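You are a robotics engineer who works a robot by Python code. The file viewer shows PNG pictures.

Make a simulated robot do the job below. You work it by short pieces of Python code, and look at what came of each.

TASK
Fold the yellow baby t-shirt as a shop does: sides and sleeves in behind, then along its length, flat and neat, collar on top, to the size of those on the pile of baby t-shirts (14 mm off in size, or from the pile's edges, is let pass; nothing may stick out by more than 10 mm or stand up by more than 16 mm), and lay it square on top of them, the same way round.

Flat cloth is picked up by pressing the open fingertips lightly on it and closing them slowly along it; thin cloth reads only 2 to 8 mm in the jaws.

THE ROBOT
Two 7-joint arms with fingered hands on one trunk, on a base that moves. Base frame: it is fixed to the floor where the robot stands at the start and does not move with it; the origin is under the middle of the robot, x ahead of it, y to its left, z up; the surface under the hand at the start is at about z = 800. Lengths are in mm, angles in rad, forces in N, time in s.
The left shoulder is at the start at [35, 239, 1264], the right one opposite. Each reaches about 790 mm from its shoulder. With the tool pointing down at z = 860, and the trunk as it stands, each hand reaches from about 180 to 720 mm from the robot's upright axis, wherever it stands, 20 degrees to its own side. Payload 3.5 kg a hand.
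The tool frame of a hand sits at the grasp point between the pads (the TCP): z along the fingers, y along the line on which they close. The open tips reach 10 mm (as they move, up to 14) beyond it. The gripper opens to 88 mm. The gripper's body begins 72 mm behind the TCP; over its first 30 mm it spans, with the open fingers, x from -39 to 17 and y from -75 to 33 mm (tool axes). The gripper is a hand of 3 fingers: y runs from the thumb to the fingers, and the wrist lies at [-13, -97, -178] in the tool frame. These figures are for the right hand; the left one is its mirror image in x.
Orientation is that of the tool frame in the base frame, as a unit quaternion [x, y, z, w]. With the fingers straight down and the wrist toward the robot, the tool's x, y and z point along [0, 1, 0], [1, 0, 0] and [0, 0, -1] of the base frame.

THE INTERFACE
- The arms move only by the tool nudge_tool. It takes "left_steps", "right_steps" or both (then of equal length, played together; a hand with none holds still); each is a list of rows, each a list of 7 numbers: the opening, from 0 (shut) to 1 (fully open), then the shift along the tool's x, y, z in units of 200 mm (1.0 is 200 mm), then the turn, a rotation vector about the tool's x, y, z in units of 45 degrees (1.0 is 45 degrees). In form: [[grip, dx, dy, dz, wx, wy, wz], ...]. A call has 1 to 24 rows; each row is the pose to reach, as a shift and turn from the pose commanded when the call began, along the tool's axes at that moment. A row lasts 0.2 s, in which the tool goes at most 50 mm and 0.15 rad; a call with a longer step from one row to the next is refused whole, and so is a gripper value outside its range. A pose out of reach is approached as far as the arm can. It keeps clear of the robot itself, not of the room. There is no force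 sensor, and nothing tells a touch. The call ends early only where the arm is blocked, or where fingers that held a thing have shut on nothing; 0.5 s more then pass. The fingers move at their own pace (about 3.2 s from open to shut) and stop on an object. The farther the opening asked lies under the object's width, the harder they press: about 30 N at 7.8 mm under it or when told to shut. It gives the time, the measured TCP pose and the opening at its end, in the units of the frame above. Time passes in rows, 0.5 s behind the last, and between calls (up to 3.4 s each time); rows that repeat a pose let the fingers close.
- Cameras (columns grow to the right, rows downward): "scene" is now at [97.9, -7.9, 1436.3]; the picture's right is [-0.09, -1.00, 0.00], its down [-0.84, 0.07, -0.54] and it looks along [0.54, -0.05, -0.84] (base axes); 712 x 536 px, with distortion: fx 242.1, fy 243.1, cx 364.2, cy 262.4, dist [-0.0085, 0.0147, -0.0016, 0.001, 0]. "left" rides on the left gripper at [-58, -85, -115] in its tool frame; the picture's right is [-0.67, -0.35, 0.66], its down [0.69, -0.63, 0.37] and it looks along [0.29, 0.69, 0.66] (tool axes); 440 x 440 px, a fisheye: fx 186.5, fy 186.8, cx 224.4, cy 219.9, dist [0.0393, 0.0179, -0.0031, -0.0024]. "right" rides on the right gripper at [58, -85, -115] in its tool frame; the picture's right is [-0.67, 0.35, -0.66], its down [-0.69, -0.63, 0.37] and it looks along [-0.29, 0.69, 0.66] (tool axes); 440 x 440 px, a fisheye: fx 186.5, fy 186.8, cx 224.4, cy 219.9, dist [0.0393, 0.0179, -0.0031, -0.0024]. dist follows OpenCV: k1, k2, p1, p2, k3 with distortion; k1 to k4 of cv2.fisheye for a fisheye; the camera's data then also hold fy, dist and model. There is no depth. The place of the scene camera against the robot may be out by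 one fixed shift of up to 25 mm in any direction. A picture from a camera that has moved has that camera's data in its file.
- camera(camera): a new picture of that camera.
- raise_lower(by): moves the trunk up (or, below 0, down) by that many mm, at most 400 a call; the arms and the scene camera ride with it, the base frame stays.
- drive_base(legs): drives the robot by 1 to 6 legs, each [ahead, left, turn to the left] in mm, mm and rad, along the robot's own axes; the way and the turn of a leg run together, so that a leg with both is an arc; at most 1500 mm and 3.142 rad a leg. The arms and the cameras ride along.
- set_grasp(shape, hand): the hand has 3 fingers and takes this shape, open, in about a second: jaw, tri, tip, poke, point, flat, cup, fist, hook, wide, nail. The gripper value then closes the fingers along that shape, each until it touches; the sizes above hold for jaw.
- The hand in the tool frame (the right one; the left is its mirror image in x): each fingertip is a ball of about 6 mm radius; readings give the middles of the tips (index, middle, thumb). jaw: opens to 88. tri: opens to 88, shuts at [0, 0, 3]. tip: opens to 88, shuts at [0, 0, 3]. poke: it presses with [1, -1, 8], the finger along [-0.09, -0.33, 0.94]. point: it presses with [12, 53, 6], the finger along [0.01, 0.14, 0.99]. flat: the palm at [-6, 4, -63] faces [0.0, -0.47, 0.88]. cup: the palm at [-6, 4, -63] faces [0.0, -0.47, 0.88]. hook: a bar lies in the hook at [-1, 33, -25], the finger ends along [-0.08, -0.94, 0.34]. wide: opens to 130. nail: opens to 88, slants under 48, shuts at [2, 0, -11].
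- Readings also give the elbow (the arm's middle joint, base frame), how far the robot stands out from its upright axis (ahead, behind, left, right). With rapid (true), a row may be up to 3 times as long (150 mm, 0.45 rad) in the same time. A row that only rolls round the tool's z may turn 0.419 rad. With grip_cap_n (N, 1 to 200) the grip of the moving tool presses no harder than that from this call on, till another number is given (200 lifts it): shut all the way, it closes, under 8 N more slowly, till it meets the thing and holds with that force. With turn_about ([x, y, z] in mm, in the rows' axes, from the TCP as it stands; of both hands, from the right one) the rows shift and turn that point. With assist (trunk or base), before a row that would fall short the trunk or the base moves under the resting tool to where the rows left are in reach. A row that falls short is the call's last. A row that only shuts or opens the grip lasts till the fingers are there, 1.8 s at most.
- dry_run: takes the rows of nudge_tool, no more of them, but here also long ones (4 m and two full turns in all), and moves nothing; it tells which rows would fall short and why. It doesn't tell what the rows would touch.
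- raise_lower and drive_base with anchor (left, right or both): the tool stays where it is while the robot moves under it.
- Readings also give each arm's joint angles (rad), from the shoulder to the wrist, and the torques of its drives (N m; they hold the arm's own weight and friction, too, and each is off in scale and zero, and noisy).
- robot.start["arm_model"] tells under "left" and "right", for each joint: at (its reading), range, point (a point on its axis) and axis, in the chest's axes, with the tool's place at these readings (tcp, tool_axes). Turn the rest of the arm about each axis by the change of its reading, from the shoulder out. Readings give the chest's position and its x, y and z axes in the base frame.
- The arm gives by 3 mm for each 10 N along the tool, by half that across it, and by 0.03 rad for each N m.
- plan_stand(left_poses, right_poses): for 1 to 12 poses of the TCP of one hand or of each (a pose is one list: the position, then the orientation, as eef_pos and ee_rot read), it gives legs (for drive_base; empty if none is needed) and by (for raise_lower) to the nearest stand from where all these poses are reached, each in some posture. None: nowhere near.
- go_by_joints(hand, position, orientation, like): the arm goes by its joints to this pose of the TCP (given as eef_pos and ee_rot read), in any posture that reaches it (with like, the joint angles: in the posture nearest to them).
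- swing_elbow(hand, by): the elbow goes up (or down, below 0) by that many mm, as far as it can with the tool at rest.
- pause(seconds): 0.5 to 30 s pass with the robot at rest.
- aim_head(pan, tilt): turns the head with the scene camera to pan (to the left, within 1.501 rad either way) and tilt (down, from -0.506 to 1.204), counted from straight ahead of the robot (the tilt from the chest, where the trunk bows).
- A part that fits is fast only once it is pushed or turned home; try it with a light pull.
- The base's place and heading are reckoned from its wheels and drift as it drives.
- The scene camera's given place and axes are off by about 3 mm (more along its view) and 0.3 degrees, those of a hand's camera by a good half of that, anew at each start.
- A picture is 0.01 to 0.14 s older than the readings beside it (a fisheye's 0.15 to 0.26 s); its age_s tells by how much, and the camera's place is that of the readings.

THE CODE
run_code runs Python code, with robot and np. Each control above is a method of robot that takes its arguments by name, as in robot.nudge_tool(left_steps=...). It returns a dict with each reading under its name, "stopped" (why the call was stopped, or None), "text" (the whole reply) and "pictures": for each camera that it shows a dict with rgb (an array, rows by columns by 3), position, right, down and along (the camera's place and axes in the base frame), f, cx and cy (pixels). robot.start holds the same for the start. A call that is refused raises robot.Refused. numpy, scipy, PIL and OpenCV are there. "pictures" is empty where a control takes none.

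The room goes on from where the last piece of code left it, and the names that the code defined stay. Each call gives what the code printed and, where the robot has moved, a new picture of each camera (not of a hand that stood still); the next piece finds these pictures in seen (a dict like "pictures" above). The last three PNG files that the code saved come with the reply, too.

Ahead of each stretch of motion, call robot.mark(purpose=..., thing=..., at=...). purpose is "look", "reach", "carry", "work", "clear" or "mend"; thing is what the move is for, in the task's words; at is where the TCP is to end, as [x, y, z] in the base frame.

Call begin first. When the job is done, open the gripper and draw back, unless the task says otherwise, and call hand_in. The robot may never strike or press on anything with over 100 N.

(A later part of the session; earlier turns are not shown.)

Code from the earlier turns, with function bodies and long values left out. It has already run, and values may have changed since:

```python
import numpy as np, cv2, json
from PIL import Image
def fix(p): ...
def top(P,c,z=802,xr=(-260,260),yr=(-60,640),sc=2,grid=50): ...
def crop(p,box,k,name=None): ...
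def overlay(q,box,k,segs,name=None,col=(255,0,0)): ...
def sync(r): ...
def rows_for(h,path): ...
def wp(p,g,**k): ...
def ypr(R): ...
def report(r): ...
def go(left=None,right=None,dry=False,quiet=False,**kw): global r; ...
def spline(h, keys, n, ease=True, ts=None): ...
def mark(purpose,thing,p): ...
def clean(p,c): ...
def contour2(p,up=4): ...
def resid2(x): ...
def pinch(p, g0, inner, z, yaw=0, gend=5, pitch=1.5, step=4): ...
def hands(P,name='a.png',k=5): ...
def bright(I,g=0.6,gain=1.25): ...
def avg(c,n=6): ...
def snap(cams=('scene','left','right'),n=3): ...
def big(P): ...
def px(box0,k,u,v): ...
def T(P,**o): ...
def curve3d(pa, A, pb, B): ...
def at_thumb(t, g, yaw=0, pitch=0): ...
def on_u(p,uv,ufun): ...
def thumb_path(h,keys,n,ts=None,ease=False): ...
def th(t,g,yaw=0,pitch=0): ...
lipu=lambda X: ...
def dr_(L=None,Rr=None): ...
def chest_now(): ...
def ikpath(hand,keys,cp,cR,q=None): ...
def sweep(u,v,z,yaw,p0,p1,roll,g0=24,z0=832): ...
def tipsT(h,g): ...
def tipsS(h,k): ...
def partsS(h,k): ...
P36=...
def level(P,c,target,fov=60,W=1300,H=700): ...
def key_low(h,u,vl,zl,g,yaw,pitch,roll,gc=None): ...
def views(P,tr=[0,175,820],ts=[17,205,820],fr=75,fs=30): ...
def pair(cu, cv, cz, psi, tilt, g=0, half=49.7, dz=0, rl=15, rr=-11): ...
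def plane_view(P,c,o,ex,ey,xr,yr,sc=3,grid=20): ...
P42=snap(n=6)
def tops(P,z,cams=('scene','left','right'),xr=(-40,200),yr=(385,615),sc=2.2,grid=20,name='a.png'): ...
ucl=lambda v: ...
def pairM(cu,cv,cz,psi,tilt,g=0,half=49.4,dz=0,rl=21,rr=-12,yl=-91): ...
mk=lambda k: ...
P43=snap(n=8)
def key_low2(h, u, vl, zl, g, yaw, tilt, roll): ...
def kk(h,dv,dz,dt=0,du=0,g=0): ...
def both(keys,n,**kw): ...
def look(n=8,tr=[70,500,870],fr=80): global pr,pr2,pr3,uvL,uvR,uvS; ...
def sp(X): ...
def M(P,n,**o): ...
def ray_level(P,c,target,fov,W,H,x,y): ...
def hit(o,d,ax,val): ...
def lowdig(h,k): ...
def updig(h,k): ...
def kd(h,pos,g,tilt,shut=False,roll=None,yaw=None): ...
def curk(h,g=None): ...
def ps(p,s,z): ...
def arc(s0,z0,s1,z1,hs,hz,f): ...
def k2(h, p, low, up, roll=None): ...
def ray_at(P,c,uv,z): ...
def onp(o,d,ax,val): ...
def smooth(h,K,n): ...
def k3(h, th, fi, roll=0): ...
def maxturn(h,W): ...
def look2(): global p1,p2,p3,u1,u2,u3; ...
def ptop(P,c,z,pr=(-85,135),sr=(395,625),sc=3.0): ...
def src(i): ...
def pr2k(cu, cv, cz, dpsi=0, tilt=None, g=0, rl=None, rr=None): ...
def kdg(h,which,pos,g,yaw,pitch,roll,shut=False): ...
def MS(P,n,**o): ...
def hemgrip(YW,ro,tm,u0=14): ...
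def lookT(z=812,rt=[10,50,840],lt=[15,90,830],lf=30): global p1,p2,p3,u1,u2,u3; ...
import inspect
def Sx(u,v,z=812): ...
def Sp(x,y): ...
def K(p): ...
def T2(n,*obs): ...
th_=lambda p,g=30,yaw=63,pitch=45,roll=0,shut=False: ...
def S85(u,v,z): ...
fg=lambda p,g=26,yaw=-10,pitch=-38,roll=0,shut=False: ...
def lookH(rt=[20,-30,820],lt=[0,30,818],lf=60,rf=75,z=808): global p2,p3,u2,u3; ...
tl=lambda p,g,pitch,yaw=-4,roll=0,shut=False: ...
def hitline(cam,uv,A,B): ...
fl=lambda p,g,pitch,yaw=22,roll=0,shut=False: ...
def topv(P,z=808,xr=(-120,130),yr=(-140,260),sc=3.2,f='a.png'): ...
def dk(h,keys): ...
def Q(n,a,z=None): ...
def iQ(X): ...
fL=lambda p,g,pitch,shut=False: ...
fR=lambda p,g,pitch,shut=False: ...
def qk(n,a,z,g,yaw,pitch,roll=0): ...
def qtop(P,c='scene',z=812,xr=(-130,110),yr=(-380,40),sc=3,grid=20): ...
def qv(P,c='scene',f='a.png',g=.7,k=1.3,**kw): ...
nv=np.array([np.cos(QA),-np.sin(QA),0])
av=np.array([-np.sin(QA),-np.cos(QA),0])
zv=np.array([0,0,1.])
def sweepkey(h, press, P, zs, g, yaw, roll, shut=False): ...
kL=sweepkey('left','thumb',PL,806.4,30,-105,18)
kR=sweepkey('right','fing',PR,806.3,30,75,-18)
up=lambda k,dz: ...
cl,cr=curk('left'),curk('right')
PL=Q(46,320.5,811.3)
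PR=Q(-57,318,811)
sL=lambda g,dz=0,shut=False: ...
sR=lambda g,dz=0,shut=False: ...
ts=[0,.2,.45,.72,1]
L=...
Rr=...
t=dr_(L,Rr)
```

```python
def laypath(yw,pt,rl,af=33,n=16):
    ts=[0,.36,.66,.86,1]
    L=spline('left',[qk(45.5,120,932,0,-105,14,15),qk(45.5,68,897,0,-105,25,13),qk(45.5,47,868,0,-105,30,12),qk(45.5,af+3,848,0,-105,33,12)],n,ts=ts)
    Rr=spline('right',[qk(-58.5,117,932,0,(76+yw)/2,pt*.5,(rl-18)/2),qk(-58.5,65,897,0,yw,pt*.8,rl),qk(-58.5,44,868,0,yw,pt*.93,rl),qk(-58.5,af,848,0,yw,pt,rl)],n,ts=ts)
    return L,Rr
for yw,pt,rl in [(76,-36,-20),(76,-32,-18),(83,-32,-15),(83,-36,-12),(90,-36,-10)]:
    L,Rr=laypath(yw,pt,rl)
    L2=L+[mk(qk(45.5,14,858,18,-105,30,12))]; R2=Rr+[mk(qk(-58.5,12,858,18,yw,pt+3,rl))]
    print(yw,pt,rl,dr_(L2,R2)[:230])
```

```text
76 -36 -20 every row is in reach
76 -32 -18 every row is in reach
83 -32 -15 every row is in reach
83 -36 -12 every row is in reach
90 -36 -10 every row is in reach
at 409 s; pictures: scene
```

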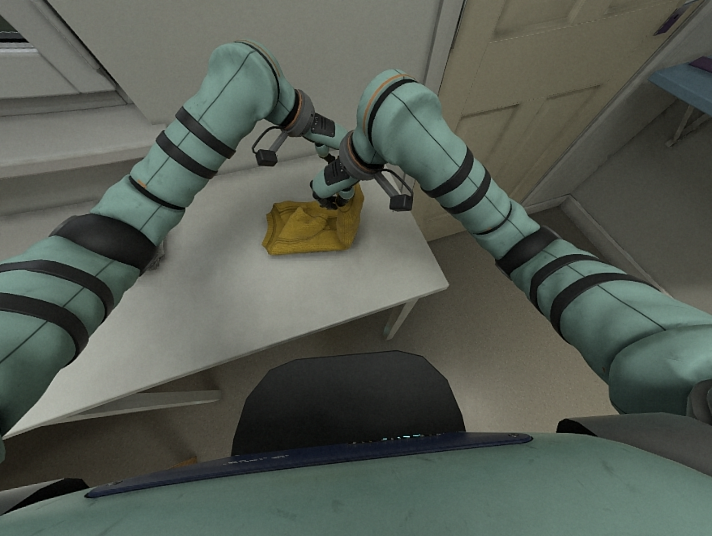

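```python
L,Rr=laypath(76,-37,-18)
t=dr_(L,Rr); print(t,maxturn('left',L),maxturn('right',Rr))
if t.startswith('every row'):
    go(L,Rr)
    P117=snap(n=5)
    qv(P117,'scene','a.png',z=812,xr=(-120,110),yr=(-230,50),sc=4)
    I,p2,u2=level(P117,'right',Q(-40,95,820),fov=85,W=1200,H=800); Image.fromarray(np.asarray(bright(I,.7,1.5))).save('b.png')
    I,p3,u3=level(P117,'left',Q(-6,25,825),fov=70,W=1200,H=800); Image.fromarray(np.asarray(bright(I,.7,1.5))).save('d.png')
```

```text
every row is in reach 0.05762081490882379 0.05766446257403725
["left joints allow a turn about the tool's z of: [2.443, -1.222]", "right joints allow a turn about the tool's z of: [1.222, -0.175]"]
t 412.8 stopped None chest z 1150.0
left S [ 68.6 142.3 847.9] cmd [ 68.4 143.1 848. ] ypr [-105.1   33.    11.9] open 5.9 q [0.66, 0.53, -0.18, 1.25, 2.23, -1.55, -1.07]
    tips [[61.2, 133.9, 849.2], [76.3, 136.7, 851.1], [66.0, 143.6, 846.9]] tool [[-5.7, 9.1, 3.2], [8.9, 4.6, 1.0], [-2.9, -1.0, -0.1]] tq [11.54, 5.78, 4.56, 5.24, 0.65, 0.36, 0.01]
right S [-32.5 170.5 847.7] cmd [-31.7 171.1 848. ] ypr [ 76.3 -36.7 -18. ] open 4.3 q [1.51, -0.12, -1.27, 1.03, 1.55, -1.73, 0.22]
    tips [[-35.7, 174.2, 840.3], [-21.0, 173.1, 846.1], [-31.8, 168.6, 849.3]] tool [[5.1, 6.7, 2.8], [-10.6, 5.2, 1.5], [-1.2, -2.3, 0.1]] tq [12.71, 1.96, 3.83, 1.07, -0.14, -0.03, -0.05]
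at 413 s; pictures: scene, right, left, a.png, b.png, d.png
```

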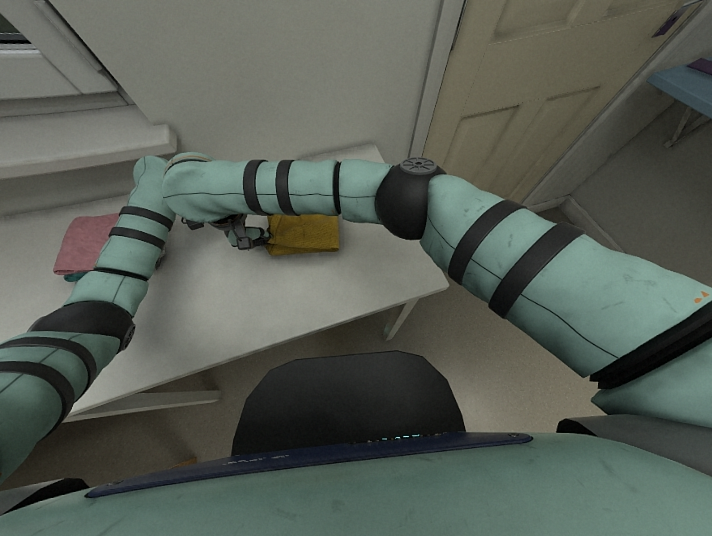

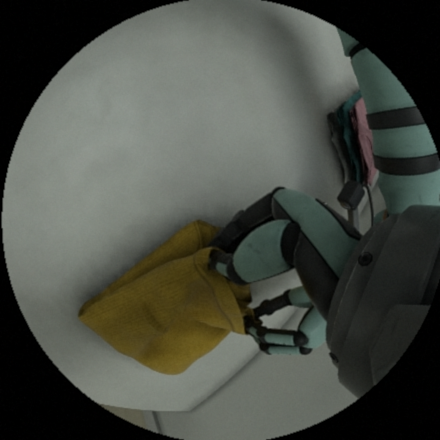

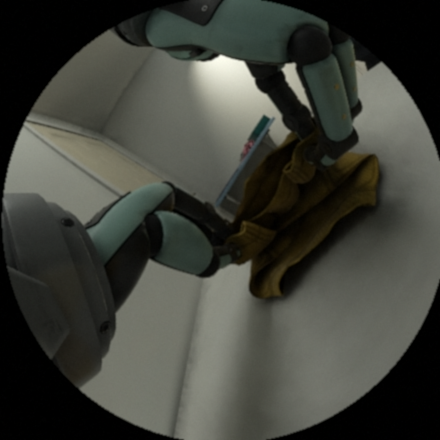

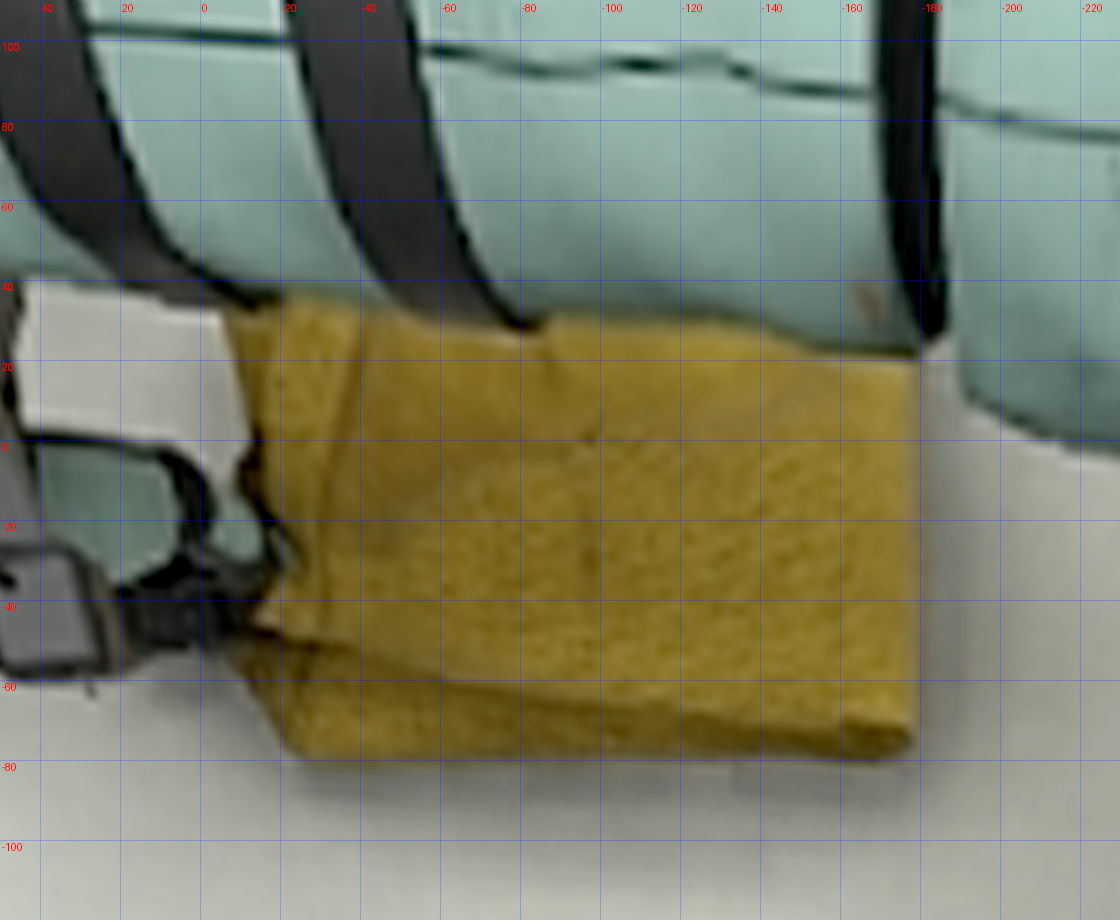

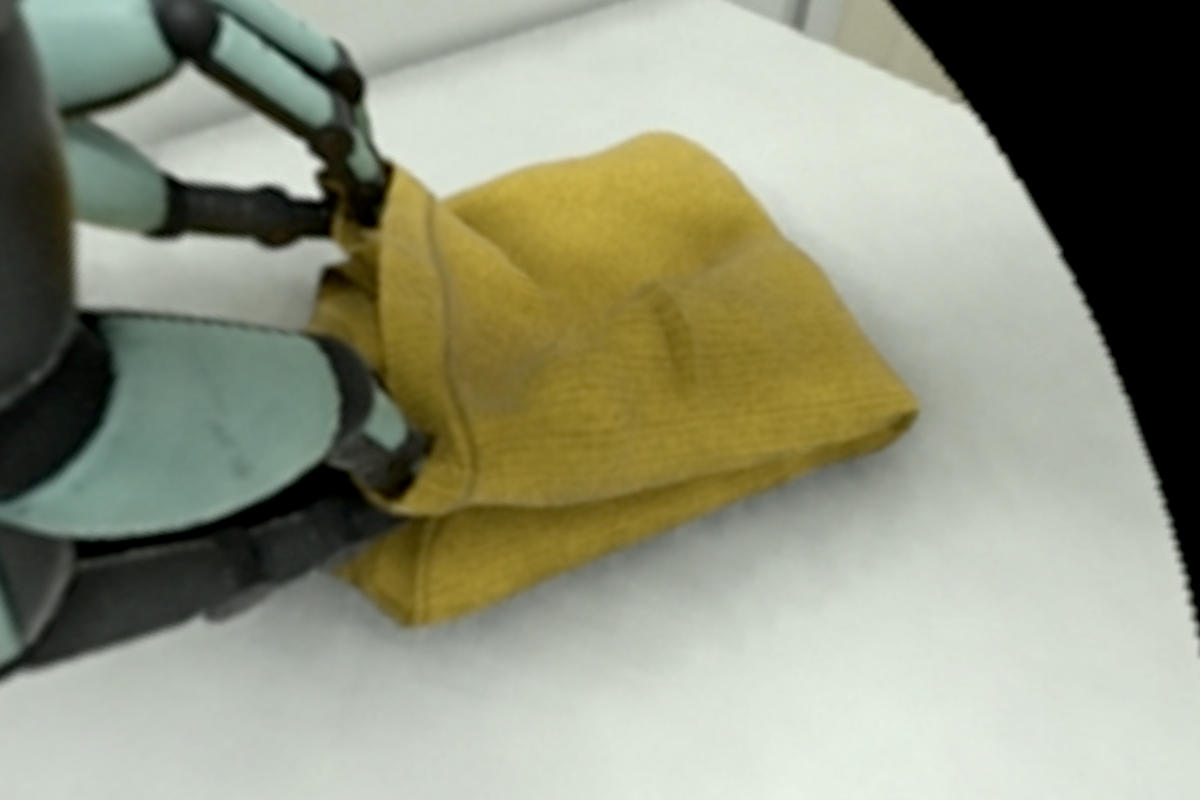

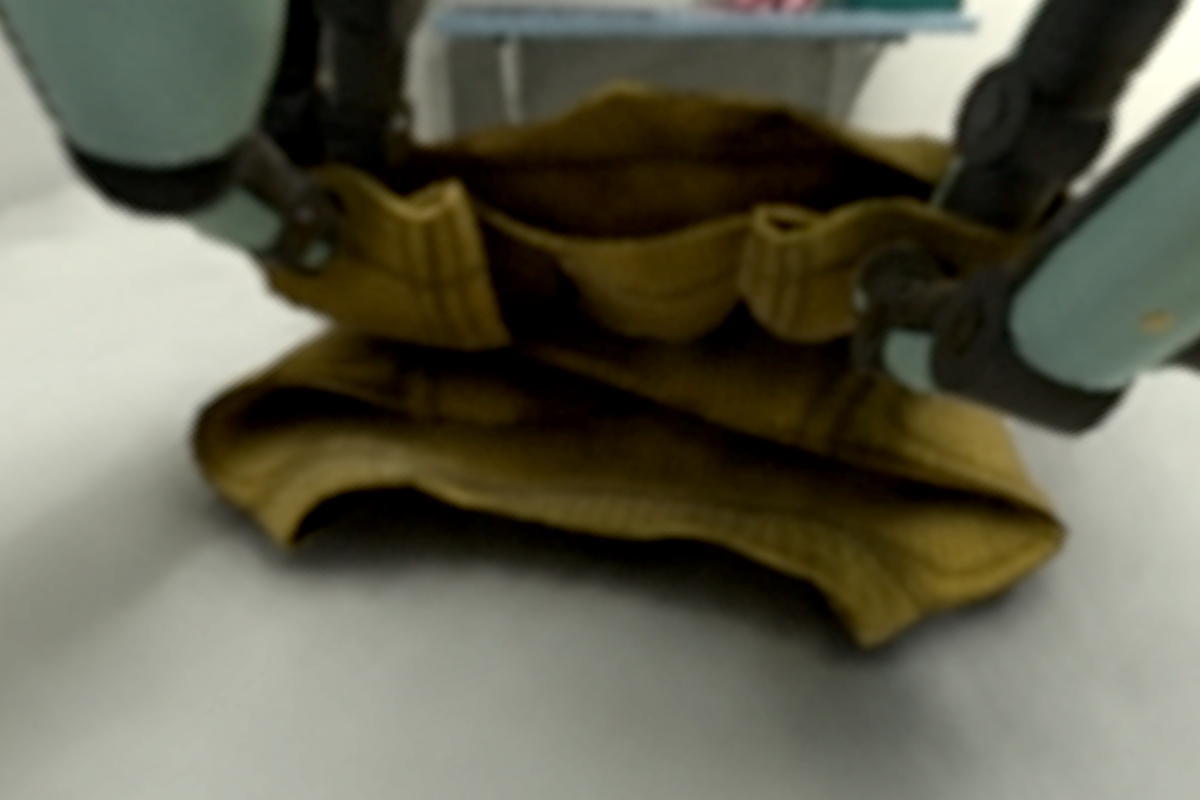

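```python
kl=qk(46.5,31,835,0,-105,36,12); kr=qk(-60,28,838,0,76,-38,-18)
L=spline('left',[kl],4); Rr=spline('right',[kr],4)
f_l=tipsS('left',(*kl[:3],4,*kl[4:]))[:2].mean(0); t_r=tipsS('right',(*kr[:3],0,*kr[4:]))[2]+2*-av
L+=[mk(kdg('left','fing',f_l,g,-105,36,12)) for g in (14,16,16,16)]+[mk(kdg('left','fing',f_l-d*av+h*zv,16,-105,36,12)) for d,h in ((4,1),(9,2),(15,4),(21,7))]
Rr+=[mk(kdg('right','thumb',t_r,g,76,-38,-18)) for g in (14,16,16,16)]+[mk(kdg('right','thumb',t_r-d*av+h*zv,16,76,-38+p,-18)) for d,h,p in ((4,1,0),(9,2,0),(15,4,1),(21,7,2))]
print(tipsS('left',kdg('left','fing',f_l,16,-105,36,12))[:,2],tipsS('right',kdg('right','thumb',t_r,16,76,-38,-18))[:,2])
t=dr_(L,Rr); print(t,maxturn('left',L),maxturn('right',Rr))
if t.startswith('every row'):
    go(L[:4],Rr[:4],quiet=True)
    mark("clear","hem of the yellow baby t-shirt",list(Q(-6,0,850)))
    go(L[4:],Rr[4:])
    P118=snap(n=5)
    qv(P118,'scene','a.png',z=815,xr=(-120,110),yr=(-230,50),sc=4)
    I,p2,u2=level(P118,'right',Q(-40,85,820),fov=85,W=1200,H=800); Image.fromarray(np.asarray(bright(I,.7,1.5))).save('b.png')
    I,p3,u3=level(P118,'left',Q(-6,25,825),fov=65,W=1200,H=700); Image.fromarray(np.asarray(bright(I,.6,1.5))).save('d.png')
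```

```text
[835.4 838.3 820.7] [820.3 824.3 840.4]
right hand would fall short: row 10, 11, 12 (row 10: the arm would meet the robot's body; short by 8.0 mm and 0.0 rad; the last pose is in reach with the trunk moved by -50.0 mm; with assist the robot looks for a place from which the rows are in reach) 0.01634319510137901 0.017453292519943382
at 413 s; pictures: scene
```

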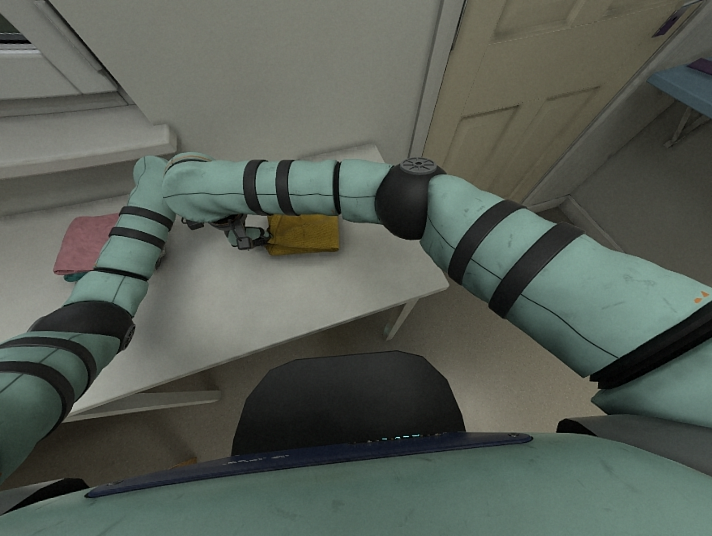

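```python
kr=qk(-60,28,838,0,76,-36,-17)
Rr=spline('right',[kr],4); t_r=tipsS('right',(*kr[:3],0,*kr[4:]))[2]+2*-av
Rr+=[mk(kdg('right','thumb',t_r,g,76,-36+p,-17)) for g,p in ((14,0),(16,1),(16,2),(16,3))]+[mk(kdg('right','thumb',t_r-d*av+h*zv,16,76,-36+p,-17)) for d,h,p in ((4,1,4),(9,2,6),(15,4,8),(21,7,10))]
t=dr_(L,Rr); print(t,maxturn('left',L),maxturn('right',Rr))
if t.startswith('every row'):
    go(L[:4],Rr[:4],quiet=True)
    mark("clear","hem of the yellow baby t-shirt",list(Q(-6,0,850)))
    go(L[4:],Rr[4:])
    P118=snap(n=5)
    qv(P118,'scene','a.png',z=815,xr=(-120,110),yr=(-230,50),sc=4)
    I,p2,u2=level(P118,'right',Q(-40,85,820),fov=85,W=1200,H=800); Image.fromarray(np.asarray(bright(I,.7,1.5))).save('b.png')
    I,p3,u3=level(P118,'left',Q(-6,25,825),fov=65,W=1200,H=700); Image.fromarray(np.asarray(bright(I,.6,1.5))).save('d.png')
```

```text
every row is in reach 0.01634319510137901 0.03490658503988657
["left joints allow a turn about the tool's z of: [2.443, -1.396]", "right joints allow a turn about the tool's z of: [1.047, -0.175]"]
["left joints allow a turn about the tool's z of: [2.618, -1.571]", "right joints allow a turn about the tool's z of: [0.698, -0.175]"]
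t 415.8 stopped None chest z 1148.8
left S [ 77.  172.4 838.8] cmd [ 77.  172.7 838.5] ypr [-105.3   36.1   12.2] open 16.2 q [0.65, 0.55, -0.13, 1.14, 2.35, -1.64, -1.14]
    tips [[69.4, 160.6, 843.7], [82.8, 157.8, 846.4], [79.7, 183.0, 828.4]] tool [[-4.9, 13.7, 3.0], [9.0, 14.6, 3.2], [-0.6, -15.0, 1.9]] tq [11.44, 6.57, 4.33, 4.67, 0.67, 0.25, 0.0]
right S [-25.1 205.4 842.6] cmd [-24.6 205.9 842.8] ypr [ 76.1 -26.1 -17. ] open 15.2 q [1.66, -0.08, -1.48, 1.03, 1.65, -1.32, 0.18]
    tips [[-26.2, 216.2, 831.7], [-12.9, 215.9, 836.4], [-27.7, 190.9, 846.7]] tool [[5.1, 14.0, 4.0], [-9.0, 14.5, 2.5], [-0.1, -15.0, 2.9]] tq [12.85, 3.43, 4.09, 0.02, -0.23, 0.08, -0.05]
at 416 s; pictures: scene, right, left, a.png, b.png, d.png
```

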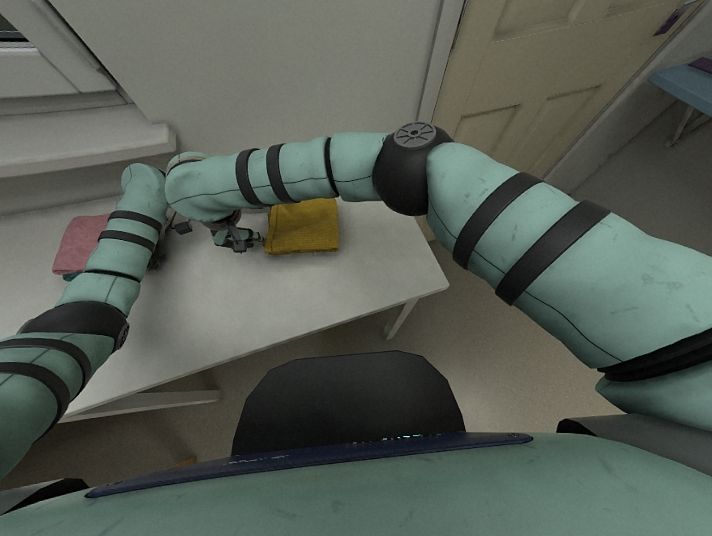

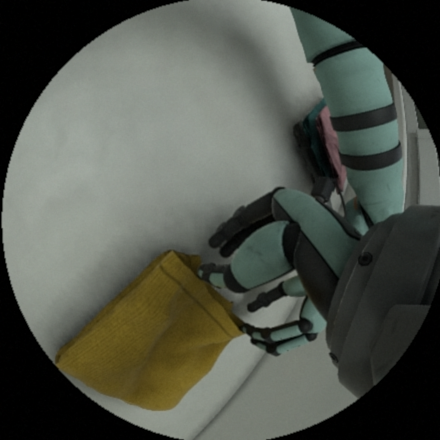

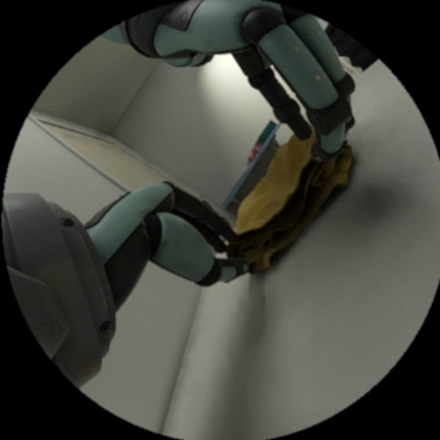

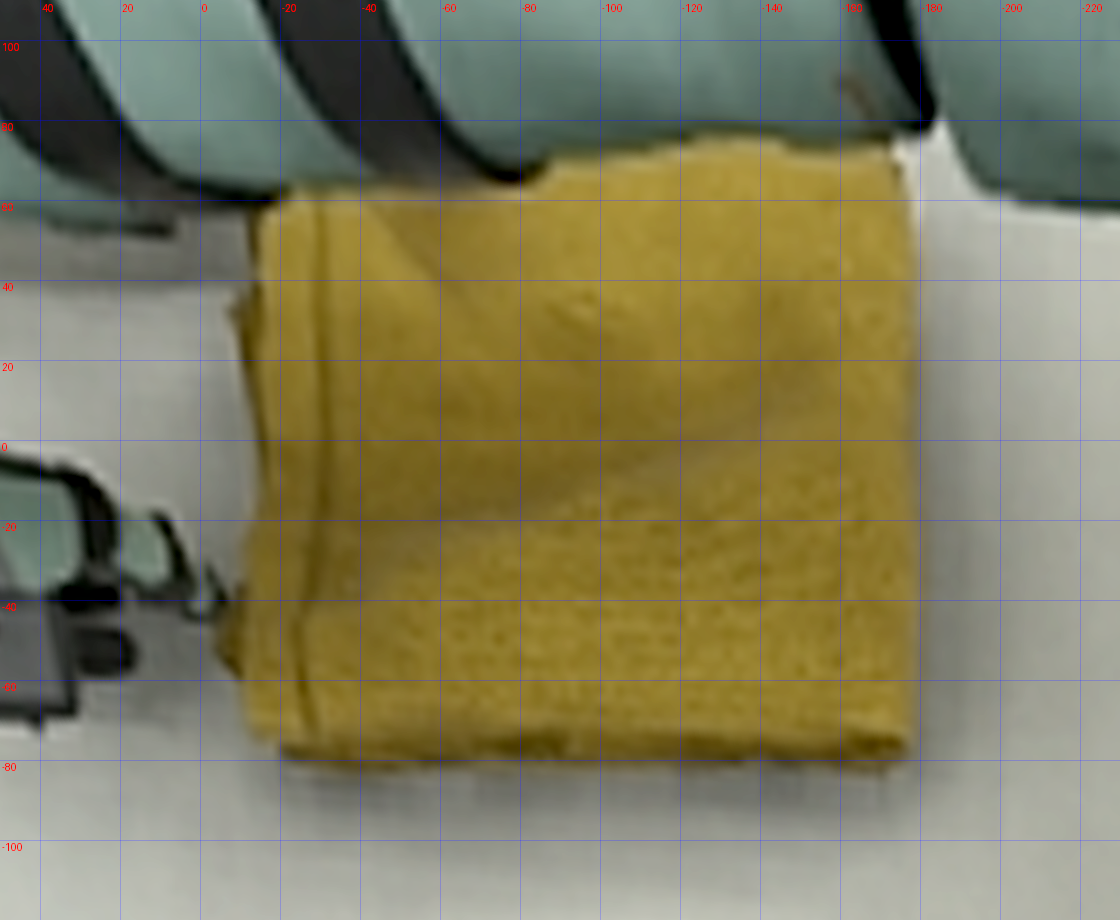

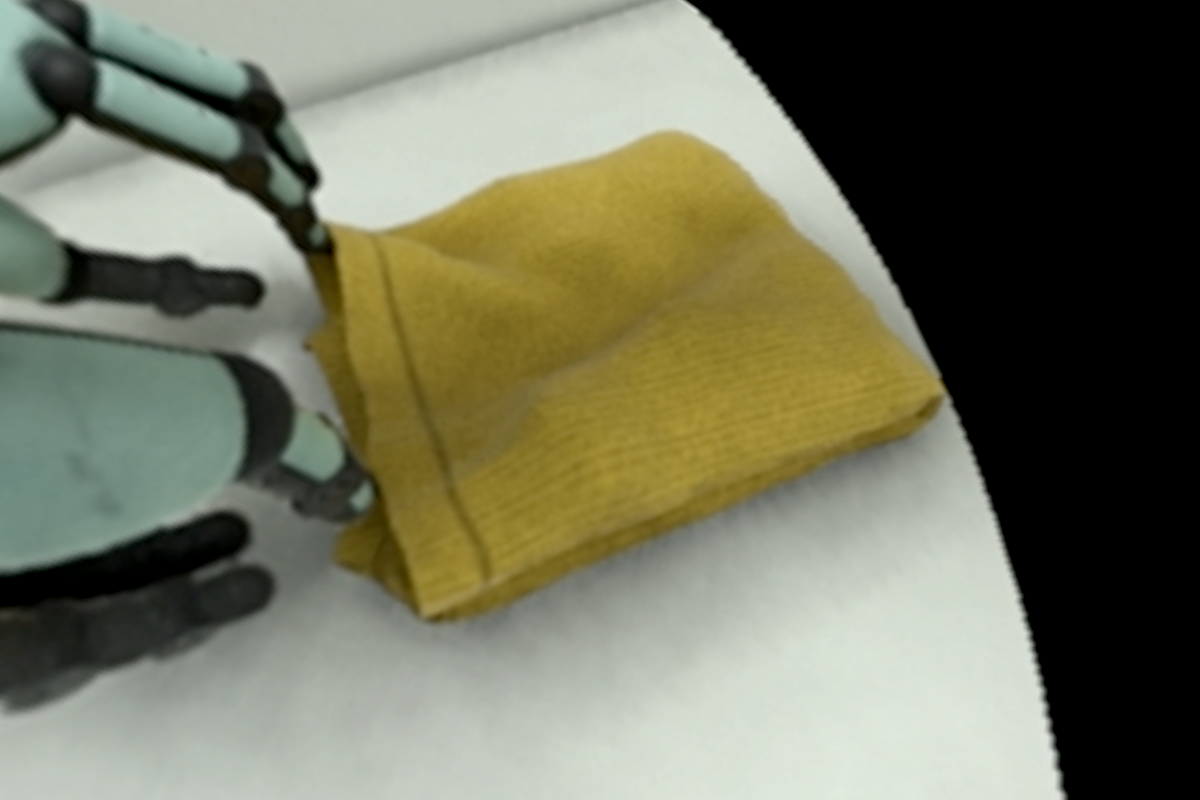

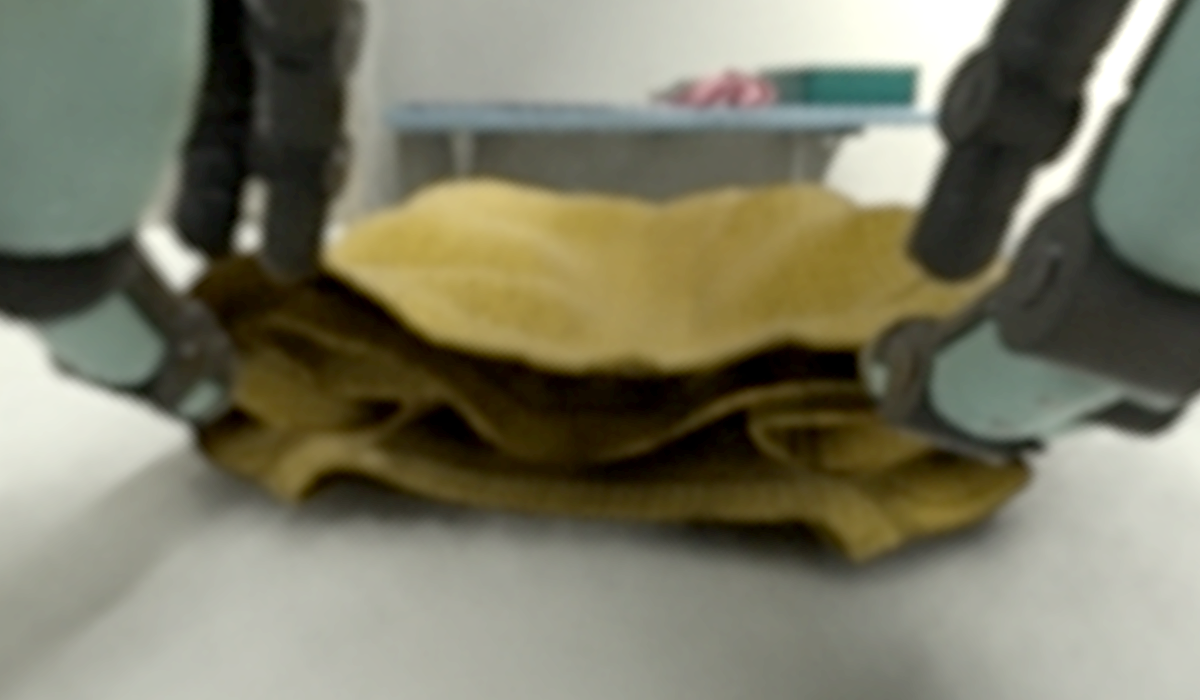

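```python
Image.fromarray(np.asarray(bright(top(P36,'scene',z=812,xr=(-90,130),yr=(120,370),sc=4,grid=20),.7,1.3))).save('a.png')
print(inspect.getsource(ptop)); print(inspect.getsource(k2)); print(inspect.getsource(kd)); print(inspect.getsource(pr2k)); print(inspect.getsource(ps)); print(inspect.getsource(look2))
I,_,_=level(P43,'right',[60,450,890],fov=80,W=1000,H=700); J,_,_=level(P42,'scene',[65,400,930],fov=45,W=1000,H=700)
Image.fromarray(np.asarray(bright(I,.7,1.4))).save('b.png'); Image.fromarray(np.asarray(bright(J,.7,1.4))).save('d.png')
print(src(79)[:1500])
```

```text
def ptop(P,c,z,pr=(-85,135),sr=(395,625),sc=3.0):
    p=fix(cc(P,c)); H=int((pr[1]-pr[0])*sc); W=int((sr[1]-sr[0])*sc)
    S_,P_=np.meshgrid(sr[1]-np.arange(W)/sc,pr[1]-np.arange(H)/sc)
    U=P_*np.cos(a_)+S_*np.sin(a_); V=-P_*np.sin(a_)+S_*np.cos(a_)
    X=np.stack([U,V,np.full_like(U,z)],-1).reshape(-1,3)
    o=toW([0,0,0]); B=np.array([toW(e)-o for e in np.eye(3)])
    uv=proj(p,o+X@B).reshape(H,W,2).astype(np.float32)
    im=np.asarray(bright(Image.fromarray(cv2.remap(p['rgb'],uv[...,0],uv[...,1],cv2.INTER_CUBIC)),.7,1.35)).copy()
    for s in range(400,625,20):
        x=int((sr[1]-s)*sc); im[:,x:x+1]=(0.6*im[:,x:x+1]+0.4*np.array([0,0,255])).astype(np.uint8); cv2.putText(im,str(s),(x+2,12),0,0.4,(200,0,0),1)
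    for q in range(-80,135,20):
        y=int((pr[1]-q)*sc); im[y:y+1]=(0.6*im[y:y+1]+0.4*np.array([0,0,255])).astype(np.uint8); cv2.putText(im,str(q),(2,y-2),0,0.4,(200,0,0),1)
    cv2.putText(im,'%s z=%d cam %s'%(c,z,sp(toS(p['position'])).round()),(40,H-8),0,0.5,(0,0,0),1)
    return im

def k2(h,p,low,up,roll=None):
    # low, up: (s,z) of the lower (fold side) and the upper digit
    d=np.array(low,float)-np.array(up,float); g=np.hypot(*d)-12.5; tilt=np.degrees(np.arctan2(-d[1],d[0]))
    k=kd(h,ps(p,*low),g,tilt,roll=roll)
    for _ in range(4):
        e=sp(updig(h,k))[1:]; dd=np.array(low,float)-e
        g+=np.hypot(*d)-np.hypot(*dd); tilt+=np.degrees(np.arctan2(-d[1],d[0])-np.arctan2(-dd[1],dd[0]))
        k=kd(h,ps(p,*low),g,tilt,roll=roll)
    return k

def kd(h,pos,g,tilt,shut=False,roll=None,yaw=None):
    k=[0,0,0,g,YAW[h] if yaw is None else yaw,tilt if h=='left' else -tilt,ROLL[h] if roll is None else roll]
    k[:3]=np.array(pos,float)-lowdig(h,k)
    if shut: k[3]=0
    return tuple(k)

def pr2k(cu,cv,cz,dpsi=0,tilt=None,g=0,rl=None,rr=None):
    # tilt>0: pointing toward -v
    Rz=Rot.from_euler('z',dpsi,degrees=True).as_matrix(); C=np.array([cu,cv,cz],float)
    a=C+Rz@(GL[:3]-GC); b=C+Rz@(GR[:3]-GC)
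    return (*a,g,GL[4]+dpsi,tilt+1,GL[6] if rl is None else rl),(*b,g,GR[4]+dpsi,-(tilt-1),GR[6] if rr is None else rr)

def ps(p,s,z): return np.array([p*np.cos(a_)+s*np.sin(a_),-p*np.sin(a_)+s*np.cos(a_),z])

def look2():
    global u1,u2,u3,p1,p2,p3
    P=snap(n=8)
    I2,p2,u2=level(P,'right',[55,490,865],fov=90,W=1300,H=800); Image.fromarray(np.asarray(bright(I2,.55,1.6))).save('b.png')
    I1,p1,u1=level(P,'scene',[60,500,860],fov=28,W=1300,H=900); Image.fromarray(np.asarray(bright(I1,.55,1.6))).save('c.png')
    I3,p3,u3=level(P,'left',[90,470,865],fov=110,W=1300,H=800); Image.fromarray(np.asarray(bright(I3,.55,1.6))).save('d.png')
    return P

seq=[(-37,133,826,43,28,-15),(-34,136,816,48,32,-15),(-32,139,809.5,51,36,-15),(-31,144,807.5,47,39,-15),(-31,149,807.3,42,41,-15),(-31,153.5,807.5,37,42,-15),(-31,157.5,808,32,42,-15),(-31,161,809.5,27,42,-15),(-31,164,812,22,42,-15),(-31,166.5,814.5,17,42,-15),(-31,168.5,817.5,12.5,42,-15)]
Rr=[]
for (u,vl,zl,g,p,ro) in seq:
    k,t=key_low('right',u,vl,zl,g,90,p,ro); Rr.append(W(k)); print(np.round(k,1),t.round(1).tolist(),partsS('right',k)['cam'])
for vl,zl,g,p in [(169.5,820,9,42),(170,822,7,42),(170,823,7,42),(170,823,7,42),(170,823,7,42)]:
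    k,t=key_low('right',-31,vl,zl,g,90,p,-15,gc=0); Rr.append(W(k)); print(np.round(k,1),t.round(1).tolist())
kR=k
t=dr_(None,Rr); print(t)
at 416 s; pictures: a.png, b.png, d.png
```

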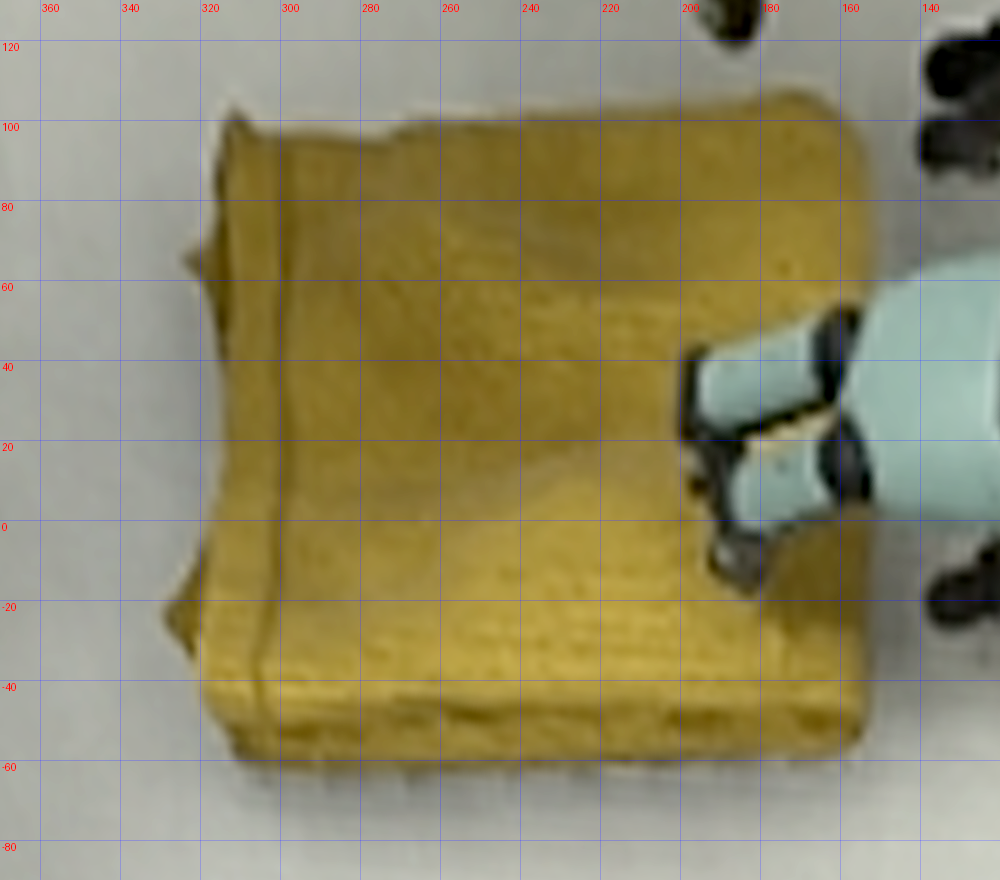

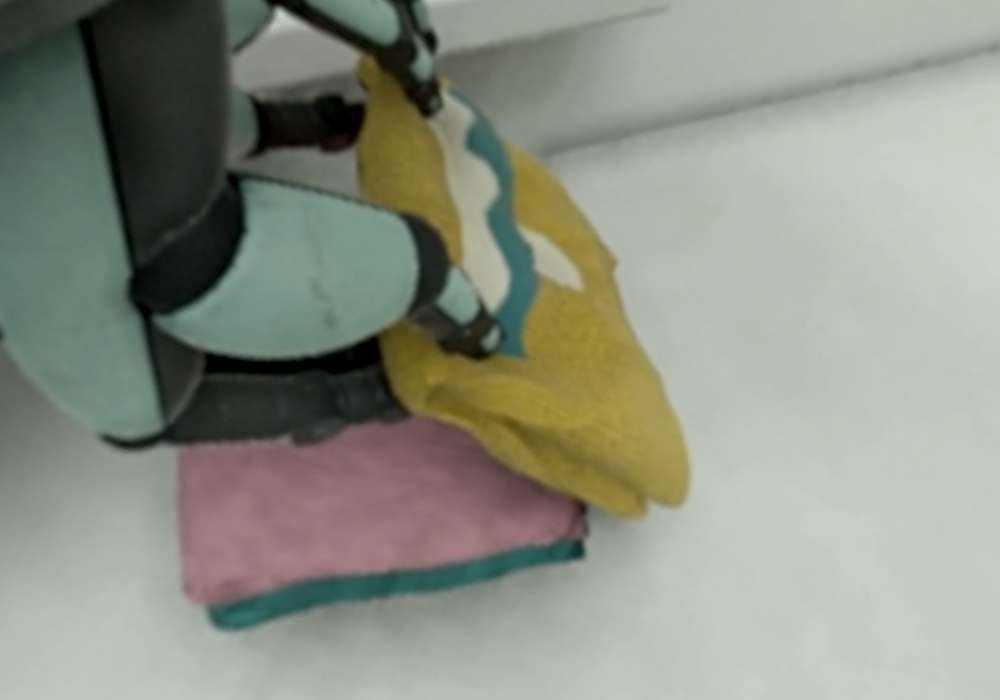

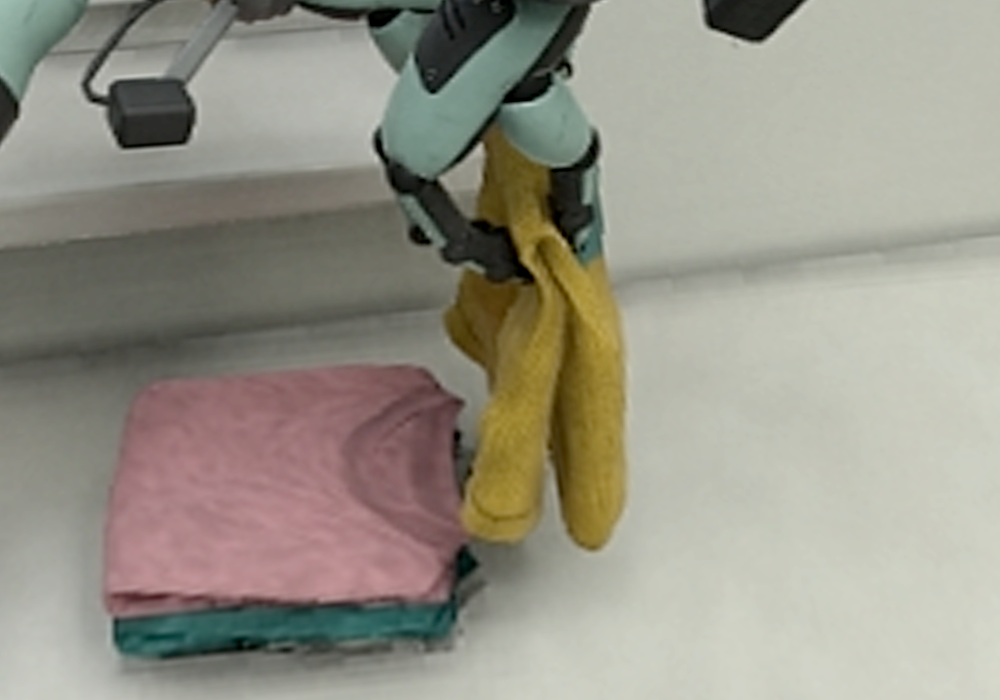

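```python
PL=Q(45,39,827.5); PR=Q(-57,37,826)
sL=lambda g,dz=0,shut=False:sweepkey('left','fing',PL+dz*zv,823.5+dz*1.3,g,-105,12,shut=shut)
sR=lambda g,dz=0,shut=False:sweepkey('right','thumb',PR+dz*zv,822+dz*1.3,g,76,-15,shut=shut)
cl,cr=curk('left'),curk('right')
print(np.round(sL(28),1),np.round(sR(28),1),[iQ(x) for x in tipsS('left',sL(28))],[iQ(x) for x in tipsS('right',sR(28))])
L=spline('left',[tuple(np.array(cl[:3])-7*av+7*zv)+(17,-105,33,12),tuple(np.array(cl[:3])-2*av+22*zv)+(22,-105,23,12),up(sL(28),28)],9,ts=[0,.25,.55,1],ease=False)
Rr=spline('right',[tuple(np.array(cr[:3])+3*av+5*zv)+(19,76,-21,-16),up(sR(28),22)],9,ts=[0,.3,1],ease=False)
t=dr_(L,Rr); print(t,maxturn('left',L),maxturn('right',Rr))
if t.startswith('every row'):
    mark("reach","hem of the yellow baby t-shirt",list(Q(-6,20,828)))
    go(L,Rr)
    P119=snap(n=5)
    I,p2,u2=level(P119,'right',Q(-40,70,820),fov=85,W=1200,H=800); Image.fromarray(np.asarray(bright(I,.7,1.5))).save('b.png')
    I,p3,u3=level(P119,'left',Q(-6,25,825),fov=65,W=1200,H=700); Image.fromarray(np.asarray(bright(I,.6,1.5))).save('d.png')
    for X in [Q(45,12,825),Q(45,12,835),Q(-57,12,822),Q(-57,12,832),Q(-57,12,812)]: print(iQ(X),X[2],np.round(p2(X)),np.round(p3(X)))
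```

```text
[  69.7  160.3  829.3   28.  -105.     9.5   12. ] [-26.8 187.5 827.9  28.   76.   -1.5 -15. ] [array([38.2, 39.2]), array([51.8, 38.8]), array([43.5, -1.3])] [array([-61.4,  -3.6]), array([-48.1,  -3.7]), array([-57.,  37.])]
every row is in reach 0.07082796555201737 0.06676575872947439
["left joints allow a turn about the tool's z of: [3.142, -1.396]", "right joints allow a turn about the tool's z of: [1.745, -1.222]"]
t 418.4 stopped None chest z 1148.8
left S [ 70.  160.  857.8] cmd [ 69.7 160.3 857.3] ypr [-105.1    9.9   12.1] open 27.4 q [0.74, 0.68, -0.35, 1.47, 1.96, -1.55, -0.77]
    tips [[60.3, 141.9, 856.4], [73.9, 138.1, 860.7], [75.1, 180.2, 851.8]] tool [[-5.5, 19.4, 3.7], [9.2, 20.3, 2.6], [-0.8, -21.6, 2.2]] tq [10.95, 6.89, 6.28, 4.05, 0.55, 0.31, -0.05]
right S [-27.  186.6 849.3] cmd [-26.8 187.5 849.9] ypr [ 76.2  -1.7 -15. ] open 27.4 q [1.5, 0.24, -1.44, 1.45, 1.33, -0.9, 0.23]
    tips [[-26.9, 206.9, 844.2], [-13.1, 202.6, 848.6], [-31.7, 166.1, 846.7]] tool [[5.8, 19.9, 3.1], [-9.3, 18.9, 2.6], [0.5, -21.0, 3.2]] tq [14.43, 2.0, 4.86, 0.42, -0.04, 0.09, 0.0]
[45. 12.] 825.0 [505. 178.] [295. 351.]
[45. 12.] 835.0 [502. 151.] [281. 308.]
[-57.  12.] 822.0 [364. 397.] [896. 477.]
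[-57.  12.] 832.0 [353. 371.] [911. 436.]
[-57.  12.] 812.0 [374. 422.] [883. 514.]
at 418 s; pictures: scene, right, left, b.png, d.png
```

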